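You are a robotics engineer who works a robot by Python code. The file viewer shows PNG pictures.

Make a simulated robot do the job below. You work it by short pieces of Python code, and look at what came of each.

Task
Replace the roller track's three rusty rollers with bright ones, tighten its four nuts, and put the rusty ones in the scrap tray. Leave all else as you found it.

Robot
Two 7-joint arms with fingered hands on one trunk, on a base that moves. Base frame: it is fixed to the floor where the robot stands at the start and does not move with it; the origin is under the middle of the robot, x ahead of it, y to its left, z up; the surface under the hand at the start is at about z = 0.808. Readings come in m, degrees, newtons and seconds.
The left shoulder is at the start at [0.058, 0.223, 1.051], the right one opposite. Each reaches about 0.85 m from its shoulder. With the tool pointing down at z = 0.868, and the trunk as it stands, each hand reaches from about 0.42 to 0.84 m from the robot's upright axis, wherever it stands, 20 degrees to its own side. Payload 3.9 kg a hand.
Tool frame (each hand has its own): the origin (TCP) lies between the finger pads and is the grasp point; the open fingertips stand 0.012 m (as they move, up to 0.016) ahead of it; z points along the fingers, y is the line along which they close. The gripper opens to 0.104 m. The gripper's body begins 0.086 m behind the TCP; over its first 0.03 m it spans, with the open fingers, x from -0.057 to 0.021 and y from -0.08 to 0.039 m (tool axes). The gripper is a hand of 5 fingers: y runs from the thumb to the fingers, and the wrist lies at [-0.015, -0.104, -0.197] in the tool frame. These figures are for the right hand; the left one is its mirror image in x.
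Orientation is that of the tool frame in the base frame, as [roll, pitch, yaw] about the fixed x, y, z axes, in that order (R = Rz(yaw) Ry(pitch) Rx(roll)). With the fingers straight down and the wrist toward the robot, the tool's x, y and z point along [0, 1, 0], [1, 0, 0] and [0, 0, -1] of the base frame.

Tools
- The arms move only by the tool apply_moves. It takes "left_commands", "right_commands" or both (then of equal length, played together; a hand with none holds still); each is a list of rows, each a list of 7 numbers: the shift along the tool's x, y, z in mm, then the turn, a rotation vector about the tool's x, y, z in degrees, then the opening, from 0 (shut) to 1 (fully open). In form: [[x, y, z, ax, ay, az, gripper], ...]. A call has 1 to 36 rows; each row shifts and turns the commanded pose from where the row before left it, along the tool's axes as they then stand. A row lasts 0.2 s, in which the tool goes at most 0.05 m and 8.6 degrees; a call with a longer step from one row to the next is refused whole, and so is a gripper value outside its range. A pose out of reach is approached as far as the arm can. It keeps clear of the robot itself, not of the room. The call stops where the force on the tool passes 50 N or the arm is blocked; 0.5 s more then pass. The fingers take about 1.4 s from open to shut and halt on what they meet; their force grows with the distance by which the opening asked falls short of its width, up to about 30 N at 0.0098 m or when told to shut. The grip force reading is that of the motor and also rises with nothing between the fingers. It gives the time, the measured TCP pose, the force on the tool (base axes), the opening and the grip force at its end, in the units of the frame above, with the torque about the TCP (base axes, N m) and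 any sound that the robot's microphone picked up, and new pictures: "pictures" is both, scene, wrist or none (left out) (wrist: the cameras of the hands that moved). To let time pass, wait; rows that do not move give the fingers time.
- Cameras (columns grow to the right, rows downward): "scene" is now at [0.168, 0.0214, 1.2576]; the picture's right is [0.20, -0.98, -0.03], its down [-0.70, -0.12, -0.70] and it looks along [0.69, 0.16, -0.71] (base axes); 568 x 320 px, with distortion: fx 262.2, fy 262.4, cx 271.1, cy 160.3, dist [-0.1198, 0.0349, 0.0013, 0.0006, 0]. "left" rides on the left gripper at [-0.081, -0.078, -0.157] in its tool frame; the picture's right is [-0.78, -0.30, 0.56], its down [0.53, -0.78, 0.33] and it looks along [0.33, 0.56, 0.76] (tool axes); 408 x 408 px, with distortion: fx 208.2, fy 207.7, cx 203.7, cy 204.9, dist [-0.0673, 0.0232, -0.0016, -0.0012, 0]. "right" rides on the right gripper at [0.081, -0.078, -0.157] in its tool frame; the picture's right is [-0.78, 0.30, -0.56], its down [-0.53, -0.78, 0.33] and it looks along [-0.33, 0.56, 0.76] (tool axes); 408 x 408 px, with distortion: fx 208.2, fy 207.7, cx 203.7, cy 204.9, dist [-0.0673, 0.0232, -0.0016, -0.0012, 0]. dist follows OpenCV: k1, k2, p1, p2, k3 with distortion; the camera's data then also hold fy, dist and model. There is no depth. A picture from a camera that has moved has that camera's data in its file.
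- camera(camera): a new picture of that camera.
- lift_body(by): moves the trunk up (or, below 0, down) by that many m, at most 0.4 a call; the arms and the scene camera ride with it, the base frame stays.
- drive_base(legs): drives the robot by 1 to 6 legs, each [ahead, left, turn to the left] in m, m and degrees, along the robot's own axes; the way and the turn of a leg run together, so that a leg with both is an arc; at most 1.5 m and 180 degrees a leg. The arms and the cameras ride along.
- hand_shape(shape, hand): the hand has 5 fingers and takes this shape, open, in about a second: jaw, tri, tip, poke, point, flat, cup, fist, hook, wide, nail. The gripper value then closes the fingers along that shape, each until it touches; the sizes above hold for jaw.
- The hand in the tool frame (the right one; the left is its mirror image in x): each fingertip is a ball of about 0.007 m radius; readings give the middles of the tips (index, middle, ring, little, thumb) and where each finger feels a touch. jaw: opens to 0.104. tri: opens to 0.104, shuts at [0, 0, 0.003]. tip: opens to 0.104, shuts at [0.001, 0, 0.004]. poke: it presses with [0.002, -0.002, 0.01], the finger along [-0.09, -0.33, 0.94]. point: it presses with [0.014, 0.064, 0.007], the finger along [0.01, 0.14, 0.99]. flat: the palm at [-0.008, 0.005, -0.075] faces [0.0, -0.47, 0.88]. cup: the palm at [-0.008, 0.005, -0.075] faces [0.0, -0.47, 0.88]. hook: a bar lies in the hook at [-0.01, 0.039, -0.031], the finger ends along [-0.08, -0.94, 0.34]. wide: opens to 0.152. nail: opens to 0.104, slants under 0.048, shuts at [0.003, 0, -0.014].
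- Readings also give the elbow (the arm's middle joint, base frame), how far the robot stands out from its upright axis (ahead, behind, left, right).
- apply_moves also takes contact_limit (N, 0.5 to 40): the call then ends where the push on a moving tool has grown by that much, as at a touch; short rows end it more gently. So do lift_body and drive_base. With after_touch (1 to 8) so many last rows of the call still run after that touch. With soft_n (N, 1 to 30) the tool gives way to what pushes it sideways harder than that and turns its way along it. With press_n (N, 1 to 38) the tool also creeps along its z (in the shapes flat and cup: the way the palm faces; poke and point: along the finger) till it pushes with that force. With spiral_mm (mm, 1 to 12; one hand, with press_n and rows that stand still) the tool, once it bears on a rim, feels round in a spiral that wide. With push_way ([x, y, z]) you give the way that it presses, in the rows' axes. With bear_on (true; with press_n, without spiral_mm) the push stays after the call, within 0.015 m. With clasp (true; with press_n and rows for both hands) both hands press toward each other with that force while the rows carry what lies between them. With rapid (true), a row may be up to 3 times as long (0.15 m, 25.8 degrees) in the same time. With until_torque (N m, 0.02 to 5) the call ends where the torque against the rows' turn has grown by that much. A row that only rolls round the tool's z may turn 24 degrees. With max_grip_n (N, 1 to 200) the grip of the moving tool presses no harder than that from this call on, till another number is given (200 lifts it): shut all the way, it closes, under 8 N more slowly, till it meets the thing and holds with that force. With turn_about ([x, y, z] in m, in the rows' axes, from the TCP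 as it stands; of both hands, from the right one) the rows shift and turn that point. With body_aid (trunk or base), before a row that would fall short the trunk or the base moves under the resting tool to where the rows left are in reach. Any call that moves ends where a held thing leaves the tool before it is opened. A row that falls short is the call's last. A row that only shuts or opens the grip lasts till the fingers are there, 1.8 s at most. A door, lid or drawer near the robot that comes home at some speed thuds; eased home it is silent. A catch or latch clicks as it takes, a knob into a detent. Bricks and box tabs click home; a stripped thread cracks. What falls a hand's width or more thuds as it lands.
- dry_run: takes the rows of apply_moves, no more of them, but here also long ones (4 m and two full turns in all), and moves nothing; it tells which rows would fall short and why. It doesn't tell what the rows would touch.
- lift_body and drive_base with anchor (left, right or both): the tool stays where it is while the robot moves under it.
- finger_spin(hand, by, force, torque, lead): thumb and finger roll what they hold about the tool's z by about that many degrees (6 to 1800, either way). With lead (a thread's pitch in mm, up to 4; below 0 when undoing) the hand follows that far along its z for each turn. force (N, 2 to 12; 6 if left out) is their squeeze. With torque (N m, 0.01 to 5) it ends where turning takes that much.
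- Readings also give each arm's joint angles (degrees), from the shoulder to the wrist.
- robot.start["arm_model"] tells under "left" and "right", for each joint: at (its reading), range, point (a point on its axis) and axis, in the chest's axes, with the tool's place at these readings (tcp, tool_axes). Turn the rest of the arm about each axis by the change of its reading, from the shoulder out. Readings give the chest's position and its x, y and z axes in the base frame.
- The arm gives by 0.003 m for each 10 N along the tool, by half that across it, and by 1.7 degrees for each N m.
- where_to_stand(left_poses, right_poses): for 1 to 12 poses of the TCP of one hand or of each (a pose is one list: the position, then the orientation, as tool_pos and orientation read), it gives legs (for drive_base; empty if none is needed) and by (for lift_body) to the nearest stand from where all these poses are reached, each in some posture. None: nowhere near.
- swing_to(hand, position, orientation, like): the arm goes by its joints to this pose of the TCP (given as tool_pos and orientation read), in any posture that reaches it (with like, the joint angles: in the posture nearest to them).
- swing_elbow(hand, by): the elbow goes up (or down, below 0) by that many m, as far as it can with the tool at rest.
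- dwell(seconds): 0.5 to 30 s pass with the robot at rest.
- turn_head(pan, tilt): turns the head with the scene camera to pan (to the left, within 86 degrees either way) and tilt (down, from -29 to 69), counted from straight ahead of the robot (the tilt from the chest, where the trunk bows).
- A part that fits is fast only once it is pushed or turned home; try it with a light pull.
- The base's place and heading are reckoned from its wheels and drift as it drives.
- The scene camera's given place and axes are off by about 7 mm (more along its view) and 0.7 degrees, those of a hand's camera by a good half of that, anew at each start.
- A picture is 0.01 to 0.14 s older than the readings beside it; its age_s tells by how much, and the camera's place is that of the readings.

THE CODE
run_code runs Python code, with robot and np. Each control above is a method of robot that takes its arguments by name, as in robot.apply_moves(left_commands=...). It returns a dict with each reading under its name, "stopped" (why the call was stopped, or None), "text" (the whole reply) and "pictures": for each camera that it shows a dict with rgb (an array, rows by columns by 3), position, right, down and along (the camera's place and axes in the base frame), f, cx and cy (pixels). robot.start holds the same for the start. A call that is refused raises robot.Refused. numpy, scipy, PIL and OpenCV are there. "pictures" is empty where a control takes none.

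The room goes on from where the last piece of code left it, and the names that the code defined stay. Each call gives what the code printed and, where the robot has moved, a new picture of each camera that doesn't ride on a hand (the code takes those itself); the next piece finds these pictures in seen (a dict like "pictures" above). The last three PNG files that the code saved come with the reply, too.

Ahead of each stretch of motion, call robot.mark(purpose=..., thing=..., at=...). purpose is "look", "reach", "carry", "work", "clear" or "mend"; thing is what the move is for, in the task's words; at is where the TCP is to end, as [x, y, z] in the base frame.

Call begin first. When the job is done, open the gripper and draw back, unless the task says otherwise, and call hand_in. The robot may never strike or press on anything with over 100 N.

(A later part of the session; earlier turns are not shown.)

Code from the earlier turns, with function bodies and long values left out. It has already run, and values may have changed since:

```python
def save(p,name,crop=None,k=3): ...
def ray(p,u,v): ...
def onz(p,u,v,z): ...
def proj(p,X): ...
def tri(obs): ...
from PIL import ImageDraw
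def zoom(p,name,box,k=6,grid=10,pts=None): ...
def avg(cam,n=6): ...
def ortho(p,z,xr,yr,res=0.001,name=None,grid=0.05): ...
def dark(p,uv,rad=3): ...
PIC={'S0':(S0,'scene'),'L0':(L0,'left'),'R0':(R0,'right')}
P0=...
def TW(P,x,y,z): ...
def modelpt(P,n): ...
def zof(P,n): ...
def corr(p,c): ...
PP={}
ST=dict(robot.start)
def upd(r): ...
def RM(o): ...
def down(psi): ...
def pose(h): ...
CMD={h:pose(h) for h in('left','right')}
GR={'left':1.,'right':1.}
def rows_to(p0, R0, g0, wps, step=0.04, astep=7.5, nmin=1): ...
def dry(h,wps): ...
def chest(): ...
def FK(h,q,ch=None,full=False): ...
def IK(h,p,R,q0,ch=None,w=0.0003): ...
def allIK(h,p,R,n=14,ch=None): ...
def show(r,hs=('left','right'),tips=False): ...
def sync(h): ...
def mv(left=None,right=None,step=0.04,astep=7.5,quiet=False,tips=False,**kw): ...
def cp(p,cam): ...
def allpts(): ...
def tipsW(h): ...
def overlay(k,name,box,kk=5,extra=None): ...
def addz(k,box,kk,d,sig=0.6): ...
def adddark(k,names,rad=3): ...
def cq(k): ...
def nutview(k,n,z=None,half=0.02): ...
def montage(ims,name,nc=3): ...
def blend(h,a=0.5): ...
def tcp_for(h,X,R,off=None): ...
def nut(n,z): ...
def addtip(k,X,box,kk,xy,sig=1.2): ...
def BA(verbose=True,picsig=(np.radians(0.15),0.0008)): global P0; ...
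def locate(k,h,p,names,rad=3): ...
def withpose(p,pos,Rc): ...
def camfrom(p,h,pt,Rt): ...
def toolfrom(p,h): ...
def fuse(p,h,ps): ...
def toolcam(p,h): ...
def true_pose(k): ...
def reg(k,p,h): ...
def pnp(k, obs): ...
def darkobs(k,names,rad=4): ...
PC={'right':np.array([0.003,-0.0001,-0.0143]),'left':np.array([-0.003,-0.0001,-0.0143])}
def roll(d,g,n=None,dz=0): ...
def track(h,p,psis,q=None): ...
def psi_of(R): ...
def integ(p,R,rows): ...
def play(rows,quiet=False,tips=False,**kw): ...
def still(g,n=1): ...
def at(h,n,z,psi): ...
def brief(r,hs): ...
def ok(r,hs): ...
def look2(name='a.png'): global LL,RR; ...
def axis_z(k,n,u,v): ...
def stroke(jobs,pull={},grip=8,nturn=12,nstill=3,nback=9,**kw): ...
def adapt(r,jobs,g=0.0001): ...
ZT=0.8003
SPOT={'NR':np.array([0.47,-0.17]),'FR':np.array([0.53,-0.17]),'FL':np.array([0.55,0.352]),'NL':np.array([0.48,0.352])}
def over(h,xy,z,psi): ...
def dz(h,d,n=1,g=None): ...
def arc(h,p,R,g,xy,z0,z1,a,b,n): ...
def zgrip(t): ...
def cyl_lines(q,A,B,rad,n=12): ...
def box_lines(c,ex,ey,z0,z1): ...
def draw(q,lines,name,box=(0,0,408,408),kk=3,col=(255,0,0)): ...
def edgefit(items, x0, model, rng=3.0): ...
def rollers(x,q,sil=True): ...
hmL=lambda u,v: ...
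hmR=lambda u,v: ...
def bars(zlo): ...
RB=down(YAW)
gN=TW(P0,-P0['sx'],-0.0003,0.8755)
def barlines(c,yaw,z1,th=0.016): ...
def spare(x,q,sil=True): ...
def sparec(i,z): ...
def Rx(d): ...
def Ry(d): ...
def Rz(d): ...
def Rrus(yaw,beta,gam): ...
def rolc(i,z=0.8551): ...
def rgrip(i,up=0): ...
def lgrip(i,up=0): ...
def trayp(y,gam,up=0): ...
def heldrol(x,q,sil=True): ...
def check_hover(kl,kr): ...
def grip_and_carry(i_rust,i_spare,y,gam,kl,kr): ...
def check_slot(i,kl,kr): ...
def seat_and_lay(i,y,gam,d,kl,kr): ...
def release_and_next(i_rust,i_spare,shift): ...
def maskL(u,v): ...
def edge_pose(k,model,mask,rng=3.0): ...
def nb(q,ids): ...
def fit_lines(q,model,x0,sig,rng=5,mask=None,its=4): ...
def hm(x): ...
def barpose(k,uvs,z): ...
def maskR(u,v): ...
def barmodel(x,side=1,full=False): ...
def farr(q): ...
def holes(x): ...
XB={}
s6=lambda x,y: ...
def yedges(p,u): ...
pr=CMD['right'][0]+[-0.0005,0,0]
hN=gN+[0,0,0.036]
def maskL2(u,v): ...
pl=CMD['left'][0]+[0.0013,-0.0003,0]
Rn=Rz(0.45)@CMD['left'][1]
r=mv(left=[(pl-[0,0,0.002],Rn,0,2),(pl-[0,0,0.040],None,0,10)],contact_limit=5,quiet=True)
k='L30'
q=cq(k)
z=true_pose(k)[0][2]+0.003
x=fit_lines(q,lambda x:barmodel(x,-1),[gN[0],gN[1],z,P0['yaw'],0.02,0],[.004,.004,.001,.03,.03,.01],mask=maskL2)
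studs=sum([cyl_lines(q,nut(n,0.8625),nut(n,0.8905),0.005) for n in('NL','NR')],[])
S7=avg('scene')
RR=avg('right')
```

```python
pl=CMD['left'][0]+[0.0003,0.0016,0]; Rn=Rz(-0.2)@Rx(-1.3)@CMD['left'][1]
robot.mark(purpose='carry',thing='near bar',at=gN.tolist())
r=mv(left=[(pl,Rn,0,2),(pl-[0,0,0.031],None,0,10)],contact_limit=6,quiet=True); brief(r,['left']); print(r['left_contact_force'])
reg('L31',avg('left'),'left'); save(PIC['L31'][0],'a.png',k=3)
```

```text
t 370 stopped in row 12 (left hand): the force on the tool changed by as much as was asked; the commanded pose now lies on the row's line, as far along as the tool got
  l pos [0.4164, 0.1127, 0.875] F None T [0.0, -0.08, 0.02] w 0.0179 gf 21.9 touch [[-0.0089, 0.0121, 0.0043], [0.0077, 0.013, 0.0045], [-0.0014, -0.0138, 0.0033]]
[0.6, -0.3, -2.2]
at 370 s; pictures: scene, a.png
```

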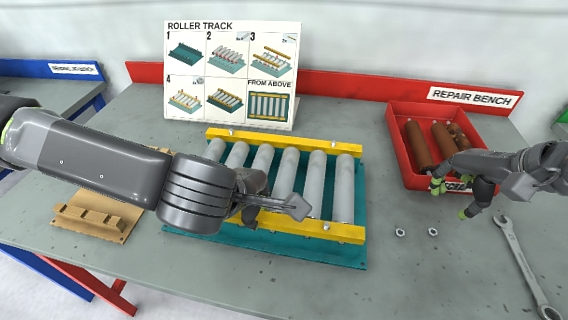

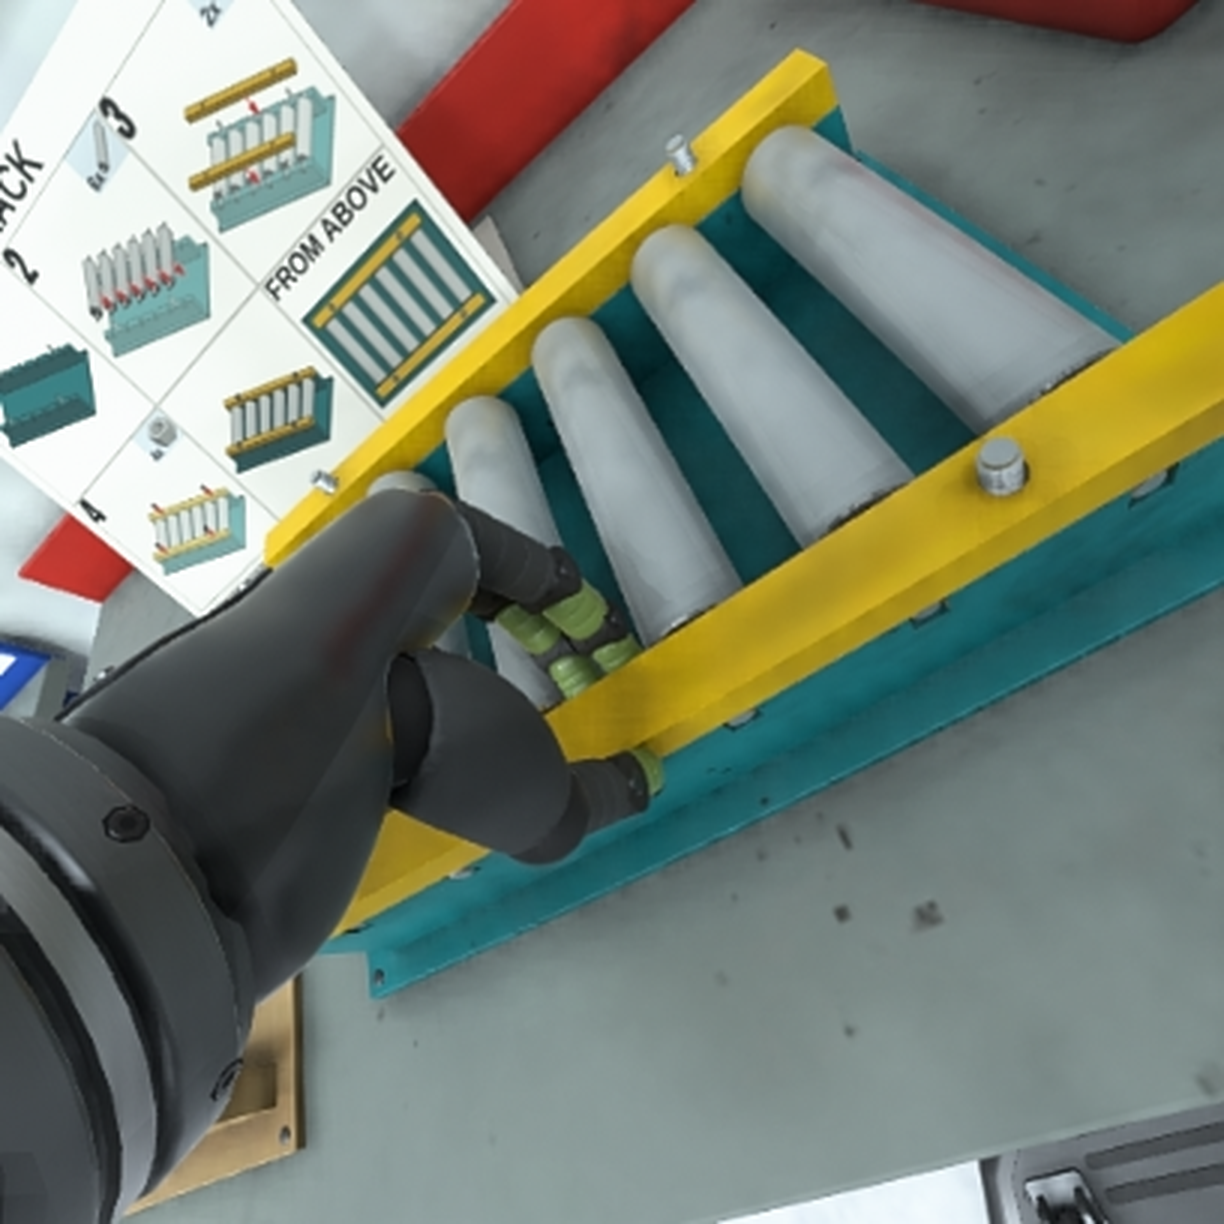

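```python
pl=CMD['left'][0]+[0,0,-0.0005]
robot.mark(purpose='reach',thing='nuts on the bench',at=[0.478,0.342,0.91])
r=mv(left=[(pl,None,0,1),(pl,None,0.42,1),(pl+[0,0,0.04],RB,0.42,2),((0.44,0.2,0.935),RB,0.42,3),((0.475,0.34,0.915),down(-1),0.42,4)],quiet=True); brief(r,['left'])
r=upd(robot.hand_shape(shape='nail',hand='left')); r=upd(robot.hand_shape(shape='nail',hand='right')); GR.update(left=1.,right=1.)
reg('L32',avg('left'),'left'); reg('R37',avg('right'),'right'); S8=avg('scene')
print(pnp('L32',darkobs('L32',['D','E','F','rfr','rnr','hfl','hnl','rnl'],3)),true_pose('L32')[0],CMD['left'][0])
print(pnp('R37',darkobs('R37',['J','K','hnr','hfr'],3)),true_pose('R37')[0],CMD['right'][0])
def spotview(k,xy,z=ZT+0.008,half=0.02): return ortho(cq(k),z,(xy[0]-half,xy[0]+half),(xy[1]-half,xy[1]+half),0.0001,None,0.005)
SPOT.update(NL=np.array([0.4785,0.342]),FL=np.array([0.551,0.346]),FR=np.array([0.484,-0.237]),NR=np.array([0.471,-0.170]))
montage([spotview('L32',SPOT['NL']),spotview('L32',SPOT['FL']),spotview('R37',SPOT['FR']),spotview('R37',SPOT['NR'])],'a.png',4); zoom(S8,'b.png',(140,100,400,290),6)
```

```text
t 374 
  l pos [0.4764, 0.3409, 0.9157] F None T [0.0, -0.02, 0.03] w 0.0435 gf 0.1 touch []
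[[-0.0, -0.1], [-0.2, 0.1], [-0.1, -0.4], [0.2, 0.6]] [0.4771 0.3401 0.9157] [0.475 0.34  0.915]
Traceback (most recent call last):
  File "code86", line 8, in <module>
    print(pnp('R37',darkobs('R37',['J','K','hnr','hfr'],3)),true_pose('R37')[0],CMD['right'][0])
          ~~~^^^^^^^^^^^^^^^^^^^^^^^^^^^^^^^^^^^^^^^^^^^^^^
  File "code22", line 10, in pnp
    so=least_squares(f,np.zeros(6),x_scale=1e-3,loss='soft_l1'); PP[k]=so.x; return (so.fun[:-6].reshape(-1,2)*sg).round(1).tolist()
  File "code22", line 9, in <lambda>
    f=lambda e:np.r_[((proj(corr(p,CAL[h]+e),X)-U)/sg).ravel(),e/np.r_[[np.radians(.12)]*3,[.0007]*3]]
                       ~~~~^^^^^^^^^^^^^^^^^^^^
  File "code2", line 13, in proj
    X=np.atleast_2d(np.array(X,float)); c=(X-p['position'])@Rof(p).T
                                           ~^~~~~~~~~~~~~~
ValueError: operands could not be broadcast together with shapes (1,0) (3,)
at 386 s; pictures: scene
```

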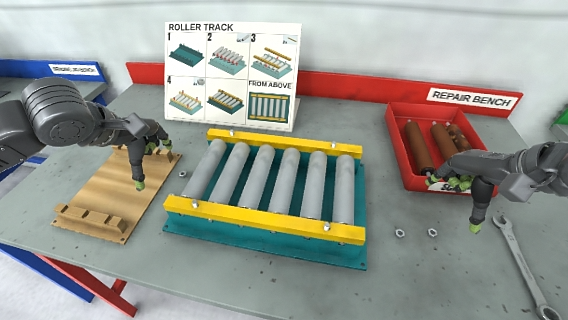

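```python
_pnp=pnp
def pnp(k,obs):
    if not obs: PP[k]=np.zeros(6); return 'no marks'
    return _pnp(k,obs)
print(pnp('R37',[]),true_pose('R37')[0],CMD['right'][0])
def spotview(k,xy,z=ZT+0.008,half=0.02): return ortho(cq(k),z,(xy[0]-half,xy[0]+half),(xy[1]-half,xy[1]+half),0.0001,None,0.005)
SPOT.update(NL=np.array([0.4785,0.342]),FL=np.array([0.551,0.346]),FR=np.array([0.484,-0.237]),NR=np.array([0.471,-0.170]))
montage([spotview('L32',SPOT['NL']),spotview('L32',SPOT['FL']),spotview('R37',SPOT['FR']),spotview('R37',SPOT['NR'])],'a.png',4); zoom(S8,'b.png',(140,100,400,290),6)
```

```text
no marks [ 0.4898 -0.233   0.9003] [ 0.49  -0.235  0.9  ]
at 386 s; pictures: a.png, b.png
```

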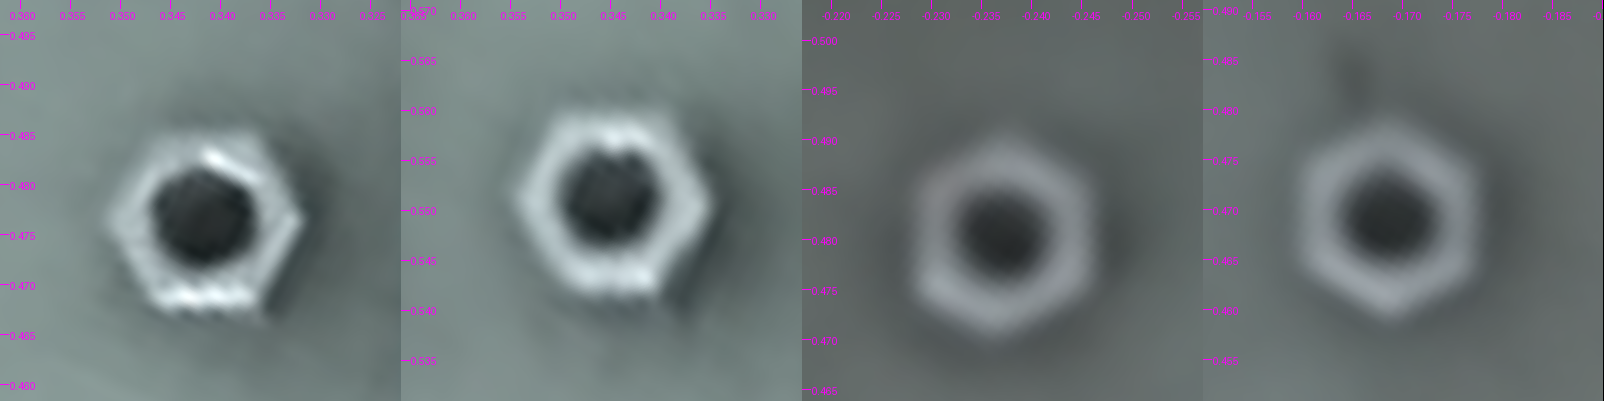

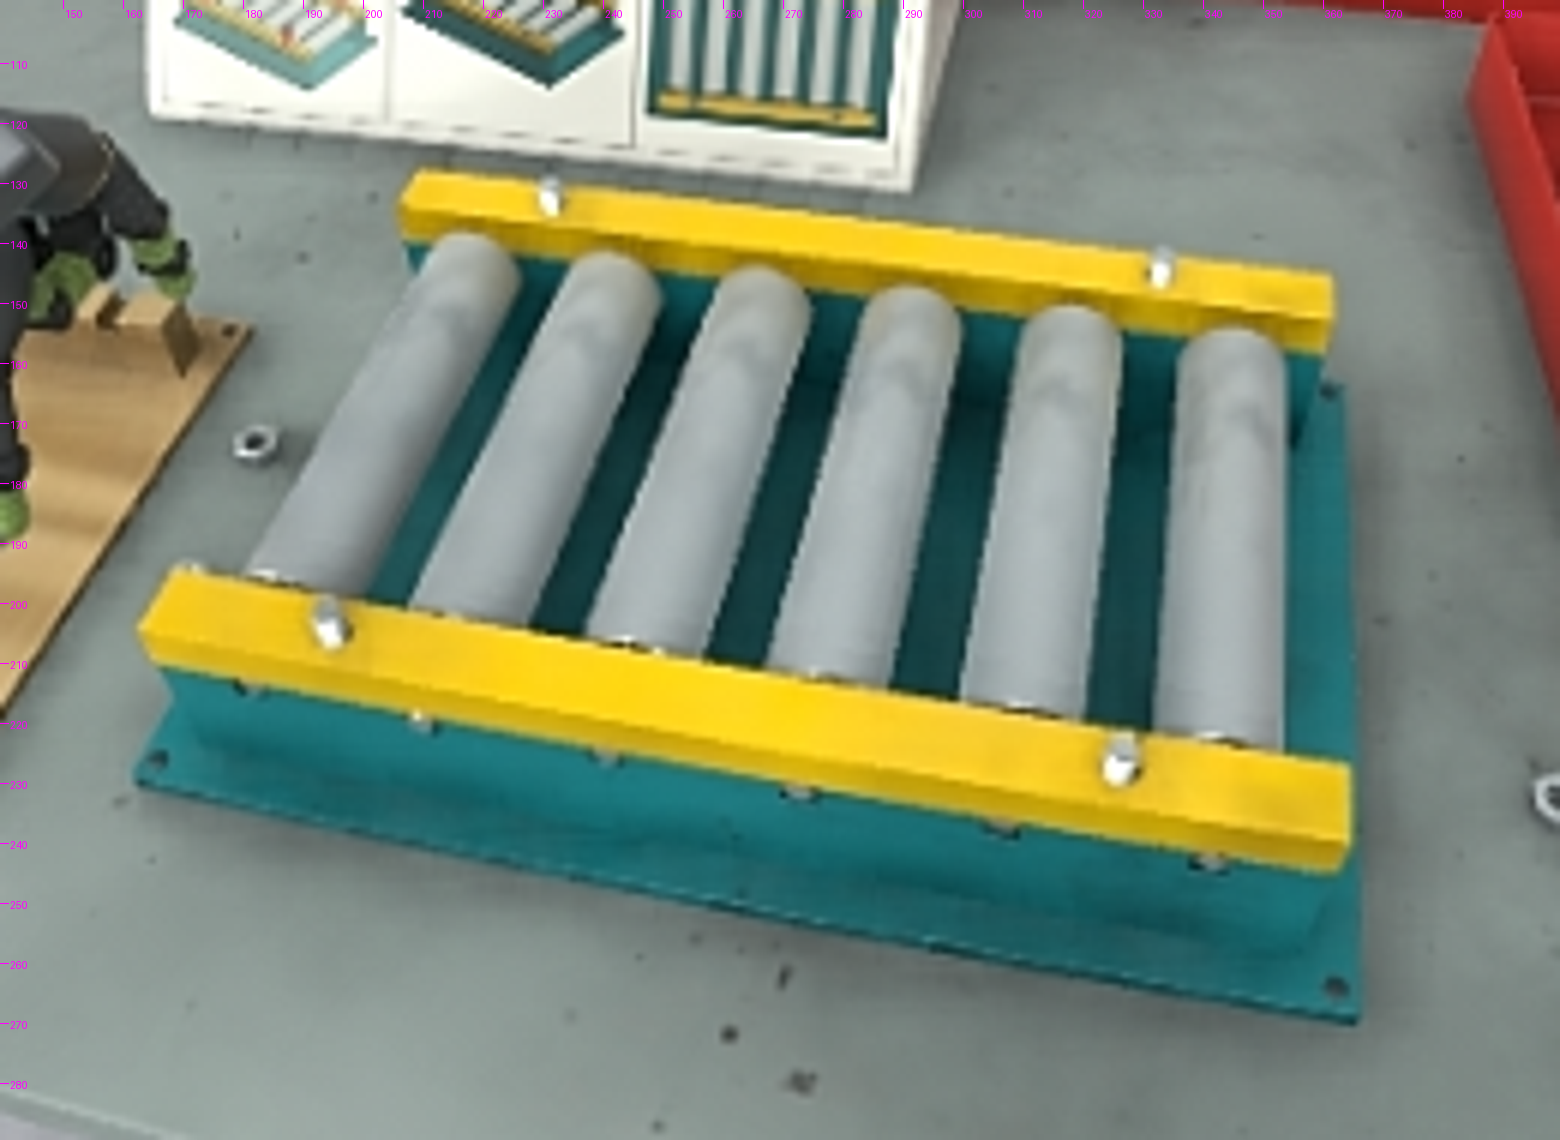

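```python
SPOT.update(NL=np.array([0.4765,0.3415]),FL=np.array([0.5508,0.3446]),FR=np.array([0.4805,-0.2372]),NR=np.array([0.4692,-0.1686]))
CMD['left']=(true_pose('L32')[0],CMD['left'][1]); CMD['right']=(true_pose('R37')[0],CMD['right'][1])
pL,RL=over('left',SPOT['NL'],0.808,0); pR,RRr=over('right',SPOT['FR'],0.808,28)
robot.mark(purpose='reach',thing='nuts on the bench',at=pR.tolist())
r=mv(left=[(pL+[0,0,0.05],RL,0.4,5),(pL,RL,0.26,4)],right=[(pR+[0,0,0.05],RRr,0.4,5),(pR,RRr,0.26,4)],quiet=True); brief(r,['left','right'])
def nut_in_tool(p,h,uv,zt):
    return onz_tool(toolcam(p,h),uv,zt)
def onz_tool(q,uv,zt):
    o,d=ray(q,*uv); return o+d*(zt-o[2])/d[2]
def hexfit(q,c,z,a0=None,mask=None,full=True):
    # fit a nut's top hexagon and bore (world or tool frame), z fixed
    def model(x):
        V=[np.array([x[0]+0.0096*np.cos(x[2]+np.pi/6+i*np.pi/3),x[1]+0.0096*np.sin(x[2]+np.pi/6+i*np.pi/3),z]) for i in range(7)]
        return [np.linspace(V[i]*.8+V[i+1]*.2,V[i]*.2+V[i+1]*.8,4) for i in range(6)]+[np.array([[x[0]+0.0052*np.cos(t),x[1]+0.0052*np.sin(t),z] for t in np.linspace(0,2*np.pi,17)[:-1]])]
    x=fit_lines(q,model,[c[0],c[1],a0],[.003,.003,.3],rng=2.5,mask=mask); return x,model(x)
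reg('L33',avg('left'),'left'); reg('R38',avg('right'),'right'); PP['L33']=np.zeros(6); PP['R38']=np.zeros(6)
def centre_check(kl,kr,zl,zr):
    ims=[];out={}
    for k,h,zz in((kl,'left',zl),(kr,'right',zr)):
        q=toolcam(PIC[k][0],h); x,M=hexfit(q,PC[h],zz,np.pi/2); out[h]=x; print(h,(x[:2]-PC[h][:2])*1000,np.degrees(x[2])-90)
        u,v=proj(q,[x[0],x[1],zz])[0].round().astype(int); ims.append(draw(q,M,None,(u-25,v-25,u+25,v+25),12))
    montage(ims,'a.png'); return out
cc=centre_check('L33','R38',0.808-(ZT+0.008),0.808-(ZT+0.008))
```

```text
t 389 
  l pos [0.4757, 0.3451, 0.8069] F None T [-0.01, 0.0, -0.01] w 0.0291 gf 5.4 touch []
  r pos [0.4819, -0.2399, 0.8077] F None T [-0.02, 0.03, 0.0] w 0.0333 gf 1.2 touch []
n 1 med 0.11
left [-0.0008  1.6362] 0.0
n 40 med 0.85
right [-0.2744  0.0687] 0.5962163672087257
at 389 s; pictures: scene, a.png
```

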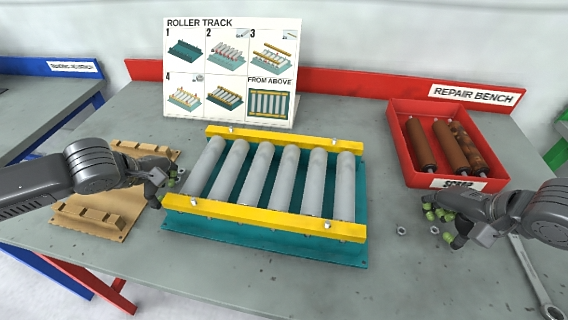

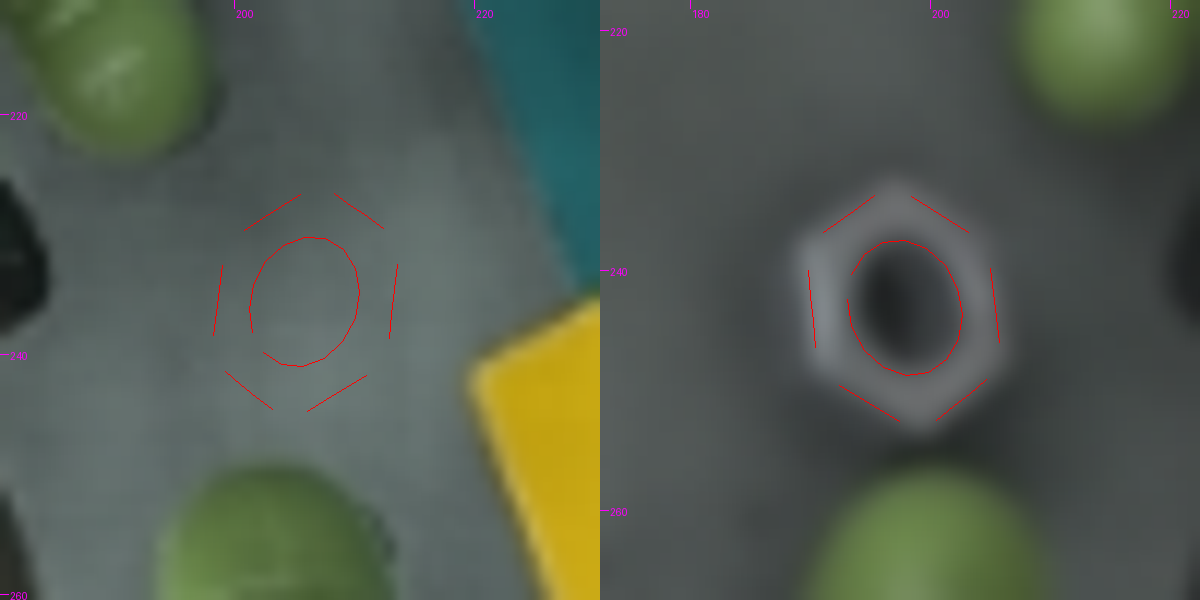

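```python
import inspect
pl=avg('left'); ps=avg('scene'); pr=avg('right')
save(pl,'a.png',k=2.5); save(ps,'b.png',k=2.2); save(pr,'c.png',k=2)
print(pose('left'),CMD['left'][0],ST['left_fingertips'],ST['left_grip_width'])
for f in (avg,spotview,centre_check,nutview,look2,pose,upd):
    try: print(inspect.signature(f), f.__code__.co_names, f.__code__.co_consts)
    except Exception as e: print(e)
```

```text
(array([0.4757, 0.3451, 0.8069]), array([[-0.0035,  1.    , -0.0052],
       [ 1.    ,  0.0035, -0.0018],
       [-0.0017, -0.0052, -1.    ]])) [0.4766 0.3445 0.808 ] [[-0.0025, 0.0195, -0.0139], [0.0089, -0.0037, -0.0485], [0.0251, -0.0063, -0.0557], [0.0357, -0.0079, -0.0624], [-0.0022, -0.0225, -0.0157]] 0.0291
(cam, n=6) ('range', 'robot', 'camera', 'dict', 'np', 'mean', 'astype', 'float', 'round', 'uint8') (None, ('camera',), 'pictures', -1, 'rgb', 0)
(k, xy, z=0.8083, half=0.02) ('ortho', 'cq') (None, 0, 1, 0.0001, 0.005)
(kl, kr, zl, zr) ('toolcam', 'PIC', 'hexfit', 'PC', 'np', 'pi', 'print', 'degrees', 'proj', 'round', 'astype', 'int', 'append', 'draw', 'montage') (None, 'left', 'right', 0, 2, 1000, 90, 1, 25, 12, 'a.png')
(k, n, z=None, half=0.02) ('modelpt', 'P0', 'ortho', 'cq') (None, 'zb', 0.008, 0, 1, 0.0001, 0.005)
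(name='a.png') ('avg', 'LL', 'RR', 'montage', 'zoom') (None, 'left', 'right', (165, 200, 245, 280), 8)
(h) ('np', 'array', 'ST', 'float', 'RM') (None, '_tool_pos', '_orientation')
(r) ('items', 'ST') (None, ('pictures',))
at 389 s; pictures: a.png, b.png, c.png
```

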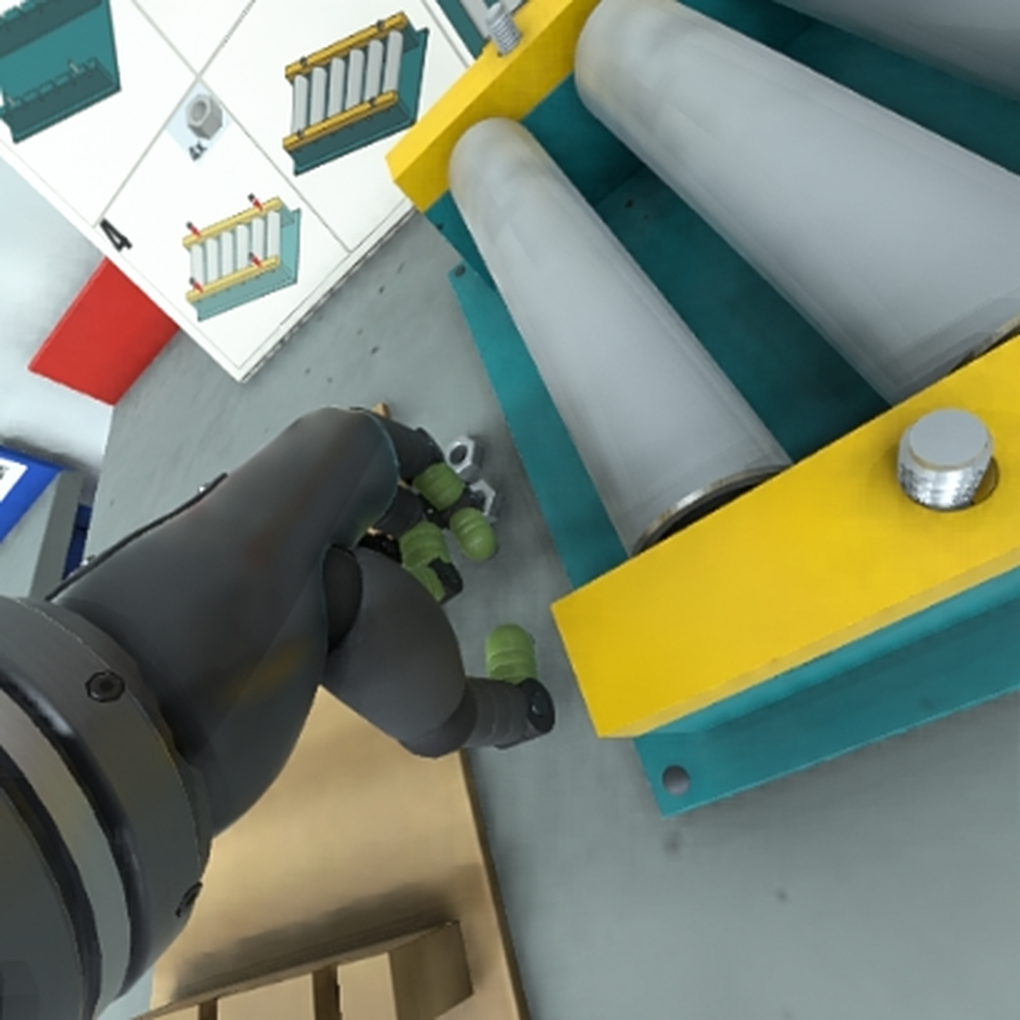

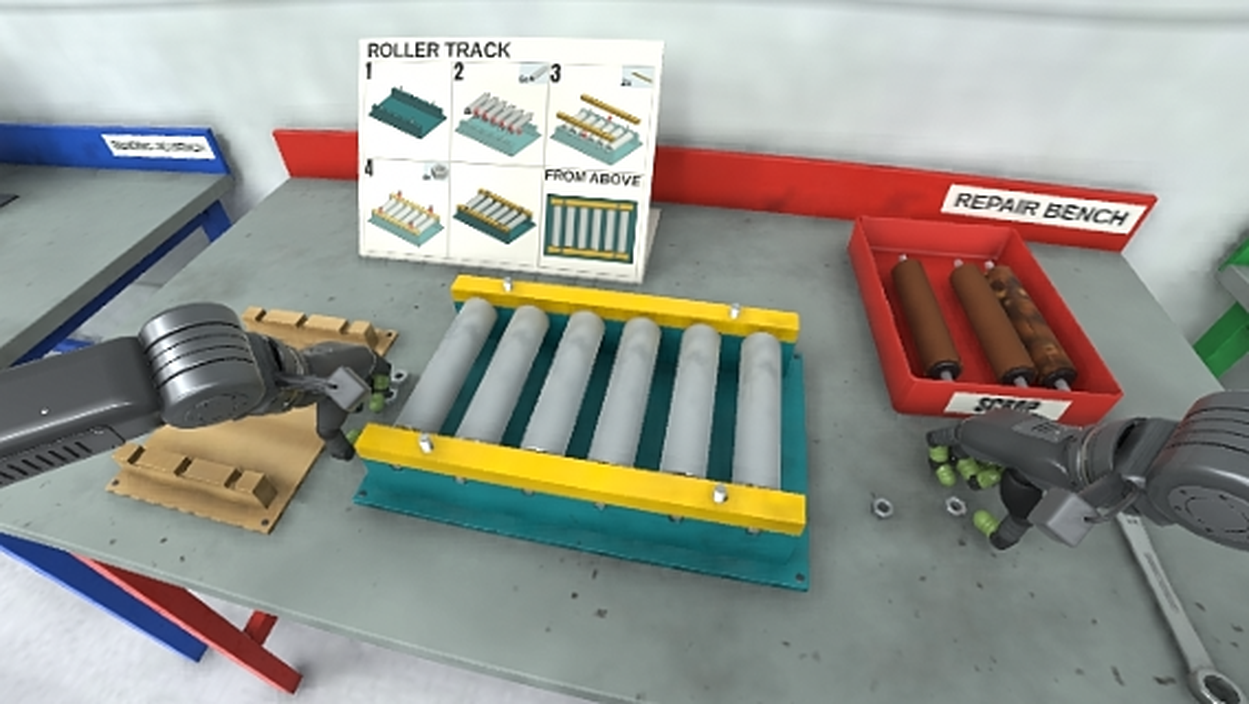

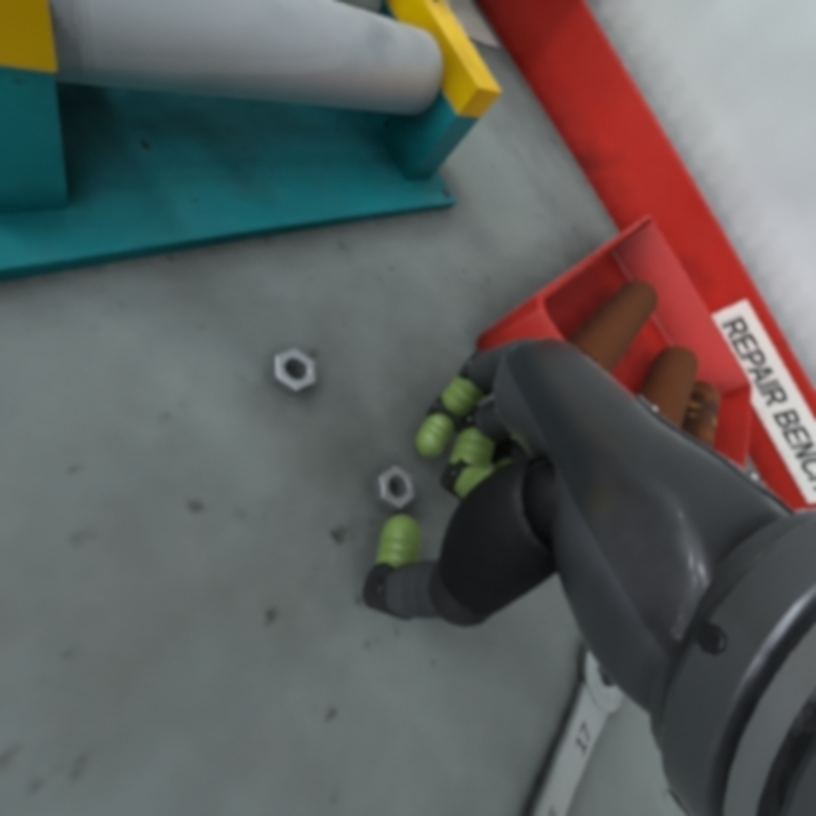

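```python
reg('L34',pl,'left'); q=cq('L34')
print(onz(q,462/2.5-.3,456/2.5-.3,0.8083), onz(q,481/2.5-.3,497/2.5-.3,0.8083))
qs=cp(ps,'scene')
print(onz(qs,398/2.2,376/2.2,0.8083), proj(qs,[[*SPOT['FL'],0.8083],[*SPOT['NL'],0.8083],[*SPOT['FR'],0.8083],[*SPOT['NR'],0.8083]]))
a=zoom(pl,None,(160,160,220,220),12); b=zoom(ps,None,(150,155,210,215),12)
montage([a,b],'a.png',2)
ortho(q,0.8083,(0.45,0.60),(0.29,0.40),0.0002,'b.png',0.01)
print([k for k in PIC][-12:])
```

```text
[0.5484 0.343  0.8083] [0.5226 0.3409 0.8083]
[0.5497 0.3443 0.8083] [[180.9903 170.5708]
 [168.7819 193.7951]
 [434.1276 229.3446]
 [400.9984 229.9823]]
['R35', 'L28', 'S6', 'R36', 'L29', 'L30', 'L31', 'L32', 'R37', 'L33', 'R38', 'L34']
at 389 s; pictures: a.png, b.png
```

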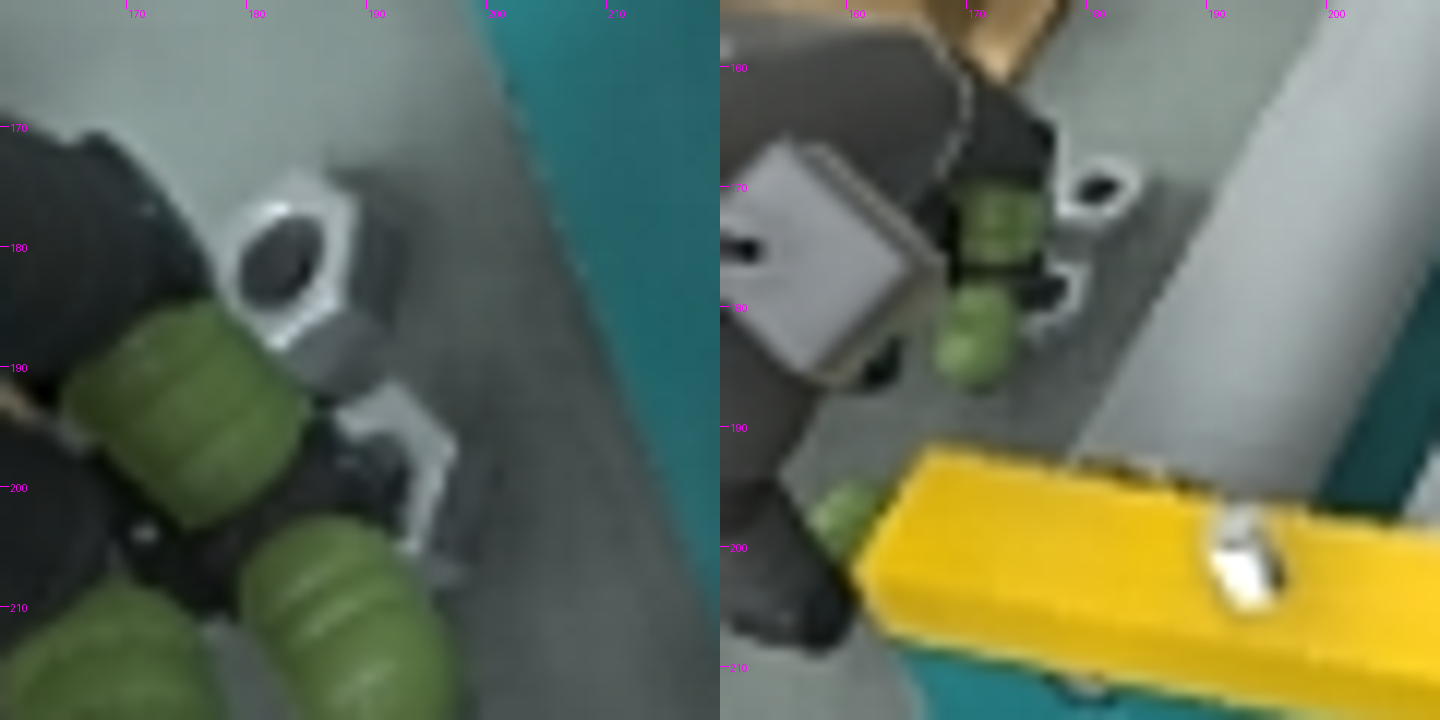

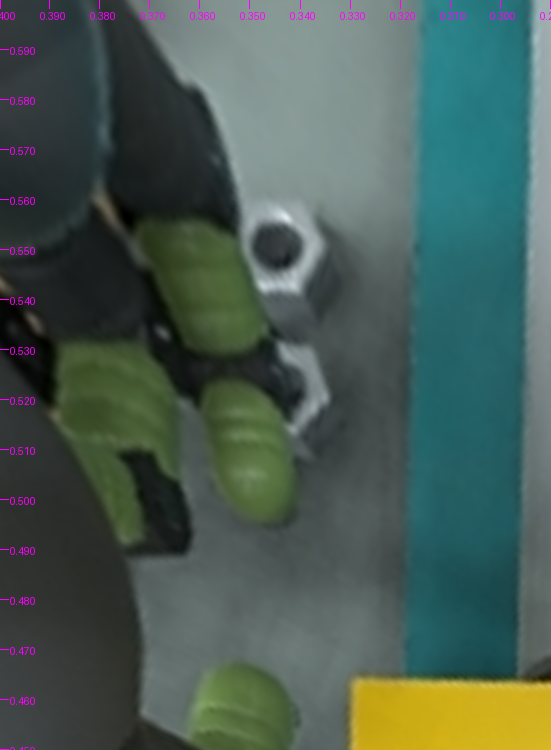

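```python
ims=[]
for k in PIC:
    if k.startswith('S') or k in('L20','L21','L22','L23','L24','L25','L26','L27','L28','L29','L30','L31','L32','L33'):
        try:
            im=ortho(cq(k),0.8083,(0.44,0.60),(0.28,0.40),0.0005,None,0.02); ImageDraw.Draw(im).text((100,300),k,fill=(255,0,0)); ims.append(im)
        except Exception as e: print(k,e)
montage(ims,'a.png',6)
print(P0, list(PIC))
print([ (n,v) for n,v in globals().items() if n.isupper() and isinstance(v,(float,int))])
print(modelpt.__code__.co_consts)
```

```text
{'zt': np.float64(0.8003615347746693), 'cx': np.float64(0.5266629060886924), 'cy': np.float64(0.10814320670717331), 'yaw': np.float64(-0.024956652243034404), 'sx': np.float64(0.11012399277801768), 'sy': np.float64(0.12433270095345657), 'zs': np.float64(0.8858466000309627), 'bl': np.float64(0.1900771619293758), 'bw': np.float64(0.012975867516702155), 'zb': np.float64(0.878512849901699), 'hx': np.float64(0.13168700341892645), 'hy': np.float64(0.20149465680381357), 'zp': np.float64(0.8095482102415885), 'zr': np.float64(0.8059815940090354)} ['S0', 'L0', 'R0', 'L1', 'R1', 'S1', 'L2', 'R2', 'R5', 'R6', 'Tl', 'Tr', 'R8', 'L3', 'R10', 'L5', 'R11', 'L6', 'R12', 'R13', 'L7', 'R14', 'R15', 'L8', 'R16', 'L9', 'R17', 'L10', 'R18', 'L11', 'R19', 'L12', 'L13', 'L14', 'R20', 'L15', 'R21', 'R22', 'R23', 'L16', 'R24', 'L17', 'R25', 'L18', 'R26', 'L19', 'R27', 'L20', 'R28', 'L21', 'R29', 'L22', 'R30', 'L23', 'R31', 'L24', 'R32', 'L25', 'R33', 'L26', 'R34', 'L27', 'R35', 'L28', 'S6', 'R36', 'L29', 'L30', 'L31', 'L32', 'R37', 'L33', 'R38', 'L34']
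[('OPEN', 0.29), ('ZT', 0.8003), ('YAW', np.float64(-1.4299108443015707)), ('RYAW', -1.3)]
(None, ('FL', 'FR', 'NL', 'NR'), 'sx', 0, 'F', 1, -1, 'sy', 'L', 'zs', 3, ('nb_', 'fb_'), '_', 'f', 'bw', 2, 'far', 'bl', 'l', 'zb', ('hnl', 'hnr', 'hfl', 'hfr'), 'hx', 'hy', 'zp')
at 389 s; pictures: a.png
```

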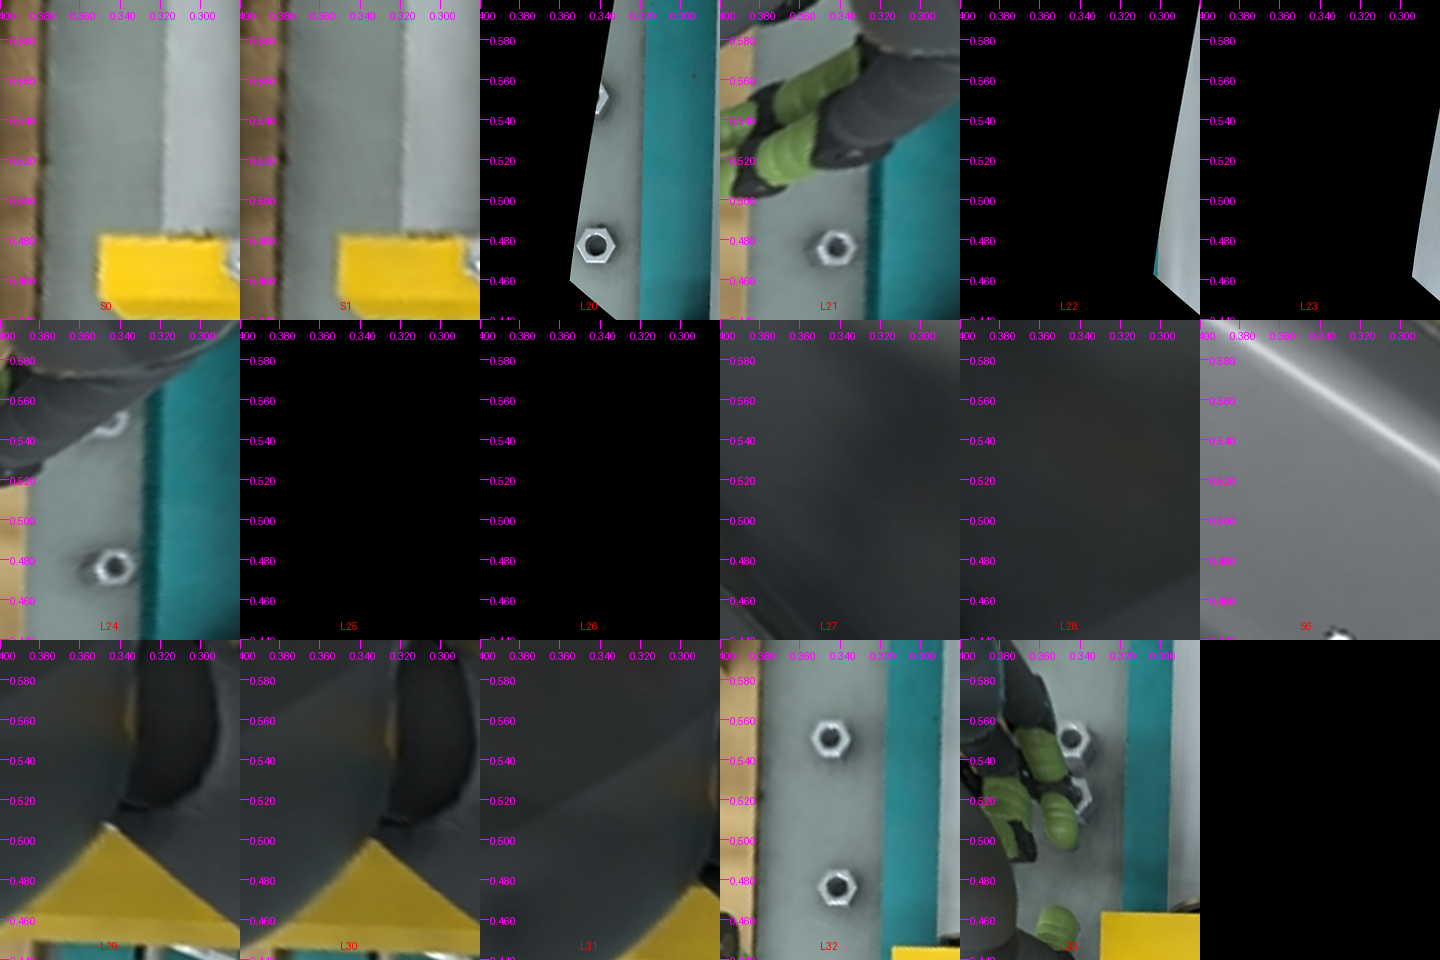

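```python
qt=toolcam(pl,'left')
for nm,uv in dict(tip=(512,630),ipo=(553,712),ipo2=(540,735),prox=(490,748),mcp=(440,757),mcp2=(400,745),base=(335,695),itip=(480,555),ipip=(420,440)).items():
    o,d=ray(qt,uv[0]/2.5-.3,uv[1]/2.5-.3)
    print(nm,[(o+d*(x-o[0])/d[0]).round(3).tolist() for x in(-0.002,0.006)])
x,m=hexfit(q,(0.5508,0.3446),0.8083,0.0); print(x,np.degrees(x[2]))
ims=[]
for a in(-8,):
    def model(x):
        V=[np.array([x[0]+0.0096*np.cos(x[2]+np.pi/6+i*np.pi/3),x[1]+0.0096*np.sin(x[2]+np.pi/6+i*np.pi/3),0.8083]) for i in range(7)]
        return np.array(V)
    ims.append(zoom(pl,None,(170,165,210,215),18,pts=np.vstack([proj(q,model([0.5228,0.3435,np.radians(a)])),proj(q,model(x))])))
    ims.append(zoom(ps,None,(165,160,195,190),24,pts=np.vstack([proj(qs,model([0.5228,0.3435,np.radians(a)])),proj(qs,model(x))])))
montage(ims,'a.png',2)
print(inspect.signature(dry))
```

```text
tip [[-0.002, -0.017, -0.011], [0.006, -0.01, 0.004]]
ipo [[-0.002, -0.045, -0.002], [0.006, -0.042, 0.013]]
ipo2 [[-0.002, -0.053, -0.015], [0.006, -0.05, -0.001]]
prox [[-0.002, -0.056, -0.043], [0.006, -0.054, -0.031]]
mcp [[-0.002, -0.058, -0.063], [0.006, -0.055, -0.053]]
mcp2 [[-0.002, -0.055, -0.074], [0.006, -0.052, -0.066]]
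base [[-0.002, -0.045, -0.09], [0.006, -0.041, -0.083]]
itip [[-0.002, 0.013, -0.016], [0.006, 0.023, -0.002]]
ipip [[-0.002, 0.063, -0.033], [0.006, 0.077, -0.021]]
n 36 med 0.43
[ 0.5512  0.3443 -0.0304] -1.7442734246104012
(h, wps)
at 389 s; pictures: a.png
```

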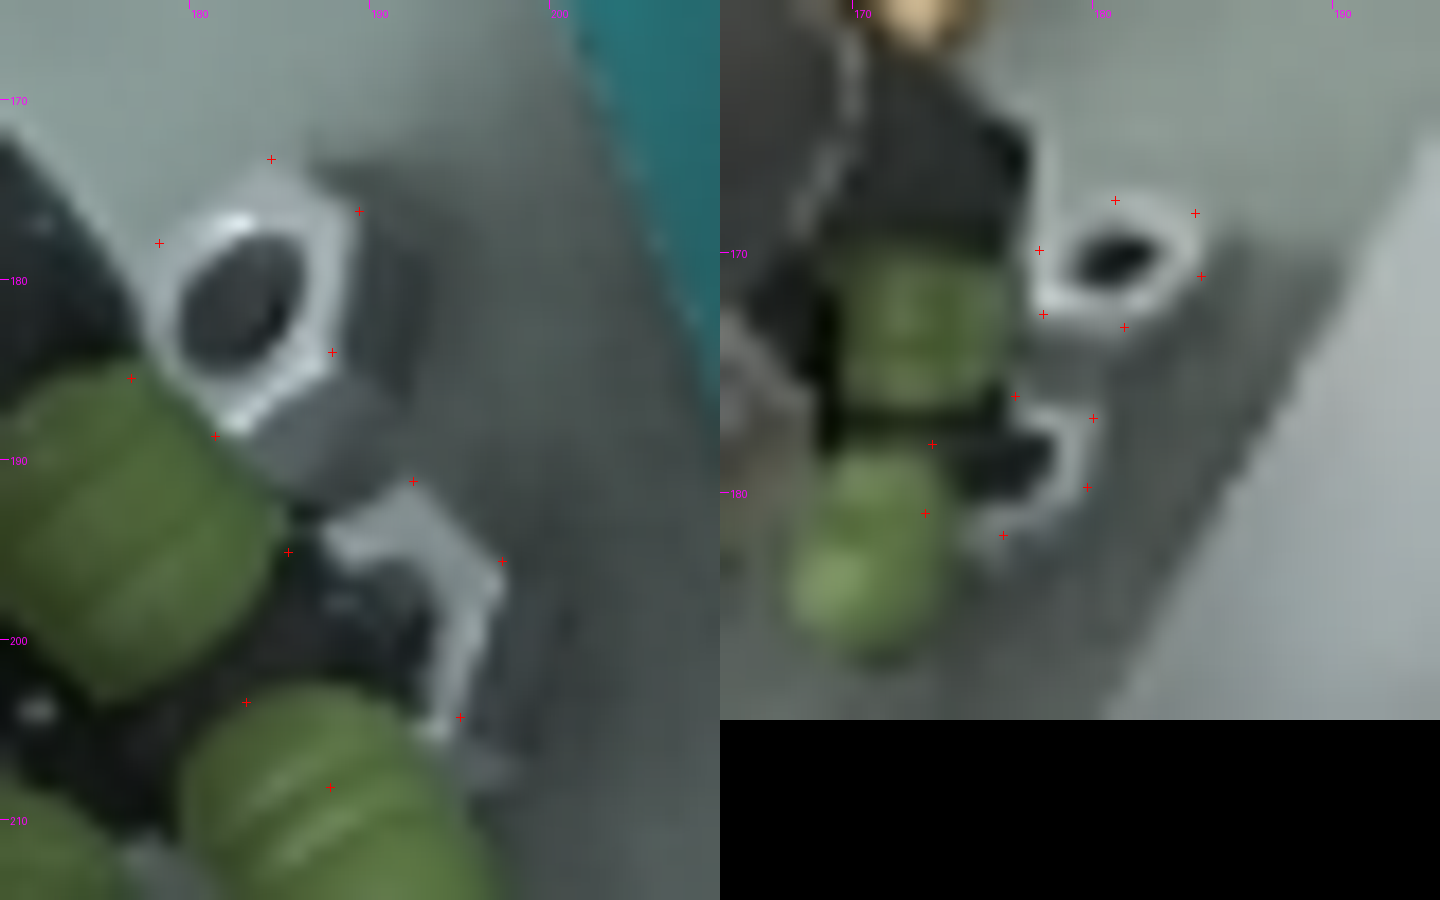

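```python
reg('R39',pr,'right'); qr=cq('R39')
a=zoom(pr,None,(175,180,255,320),7); b=zoom(ps,None,(410,185,480,255),10)
montage([a,b],'a.png',2)
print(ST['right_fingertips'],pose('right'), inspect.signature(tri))
```

```text
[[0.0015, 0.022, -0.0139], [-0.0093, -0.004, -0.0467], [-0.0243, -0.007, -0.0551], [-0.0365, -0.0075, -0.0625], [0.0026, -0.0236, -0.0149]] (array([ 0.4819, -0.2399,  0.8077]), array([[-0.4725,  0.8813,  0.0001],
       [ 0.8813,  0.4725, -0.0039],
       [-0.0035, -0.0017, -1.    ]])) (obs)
at 389 s; pictures: a.png
```

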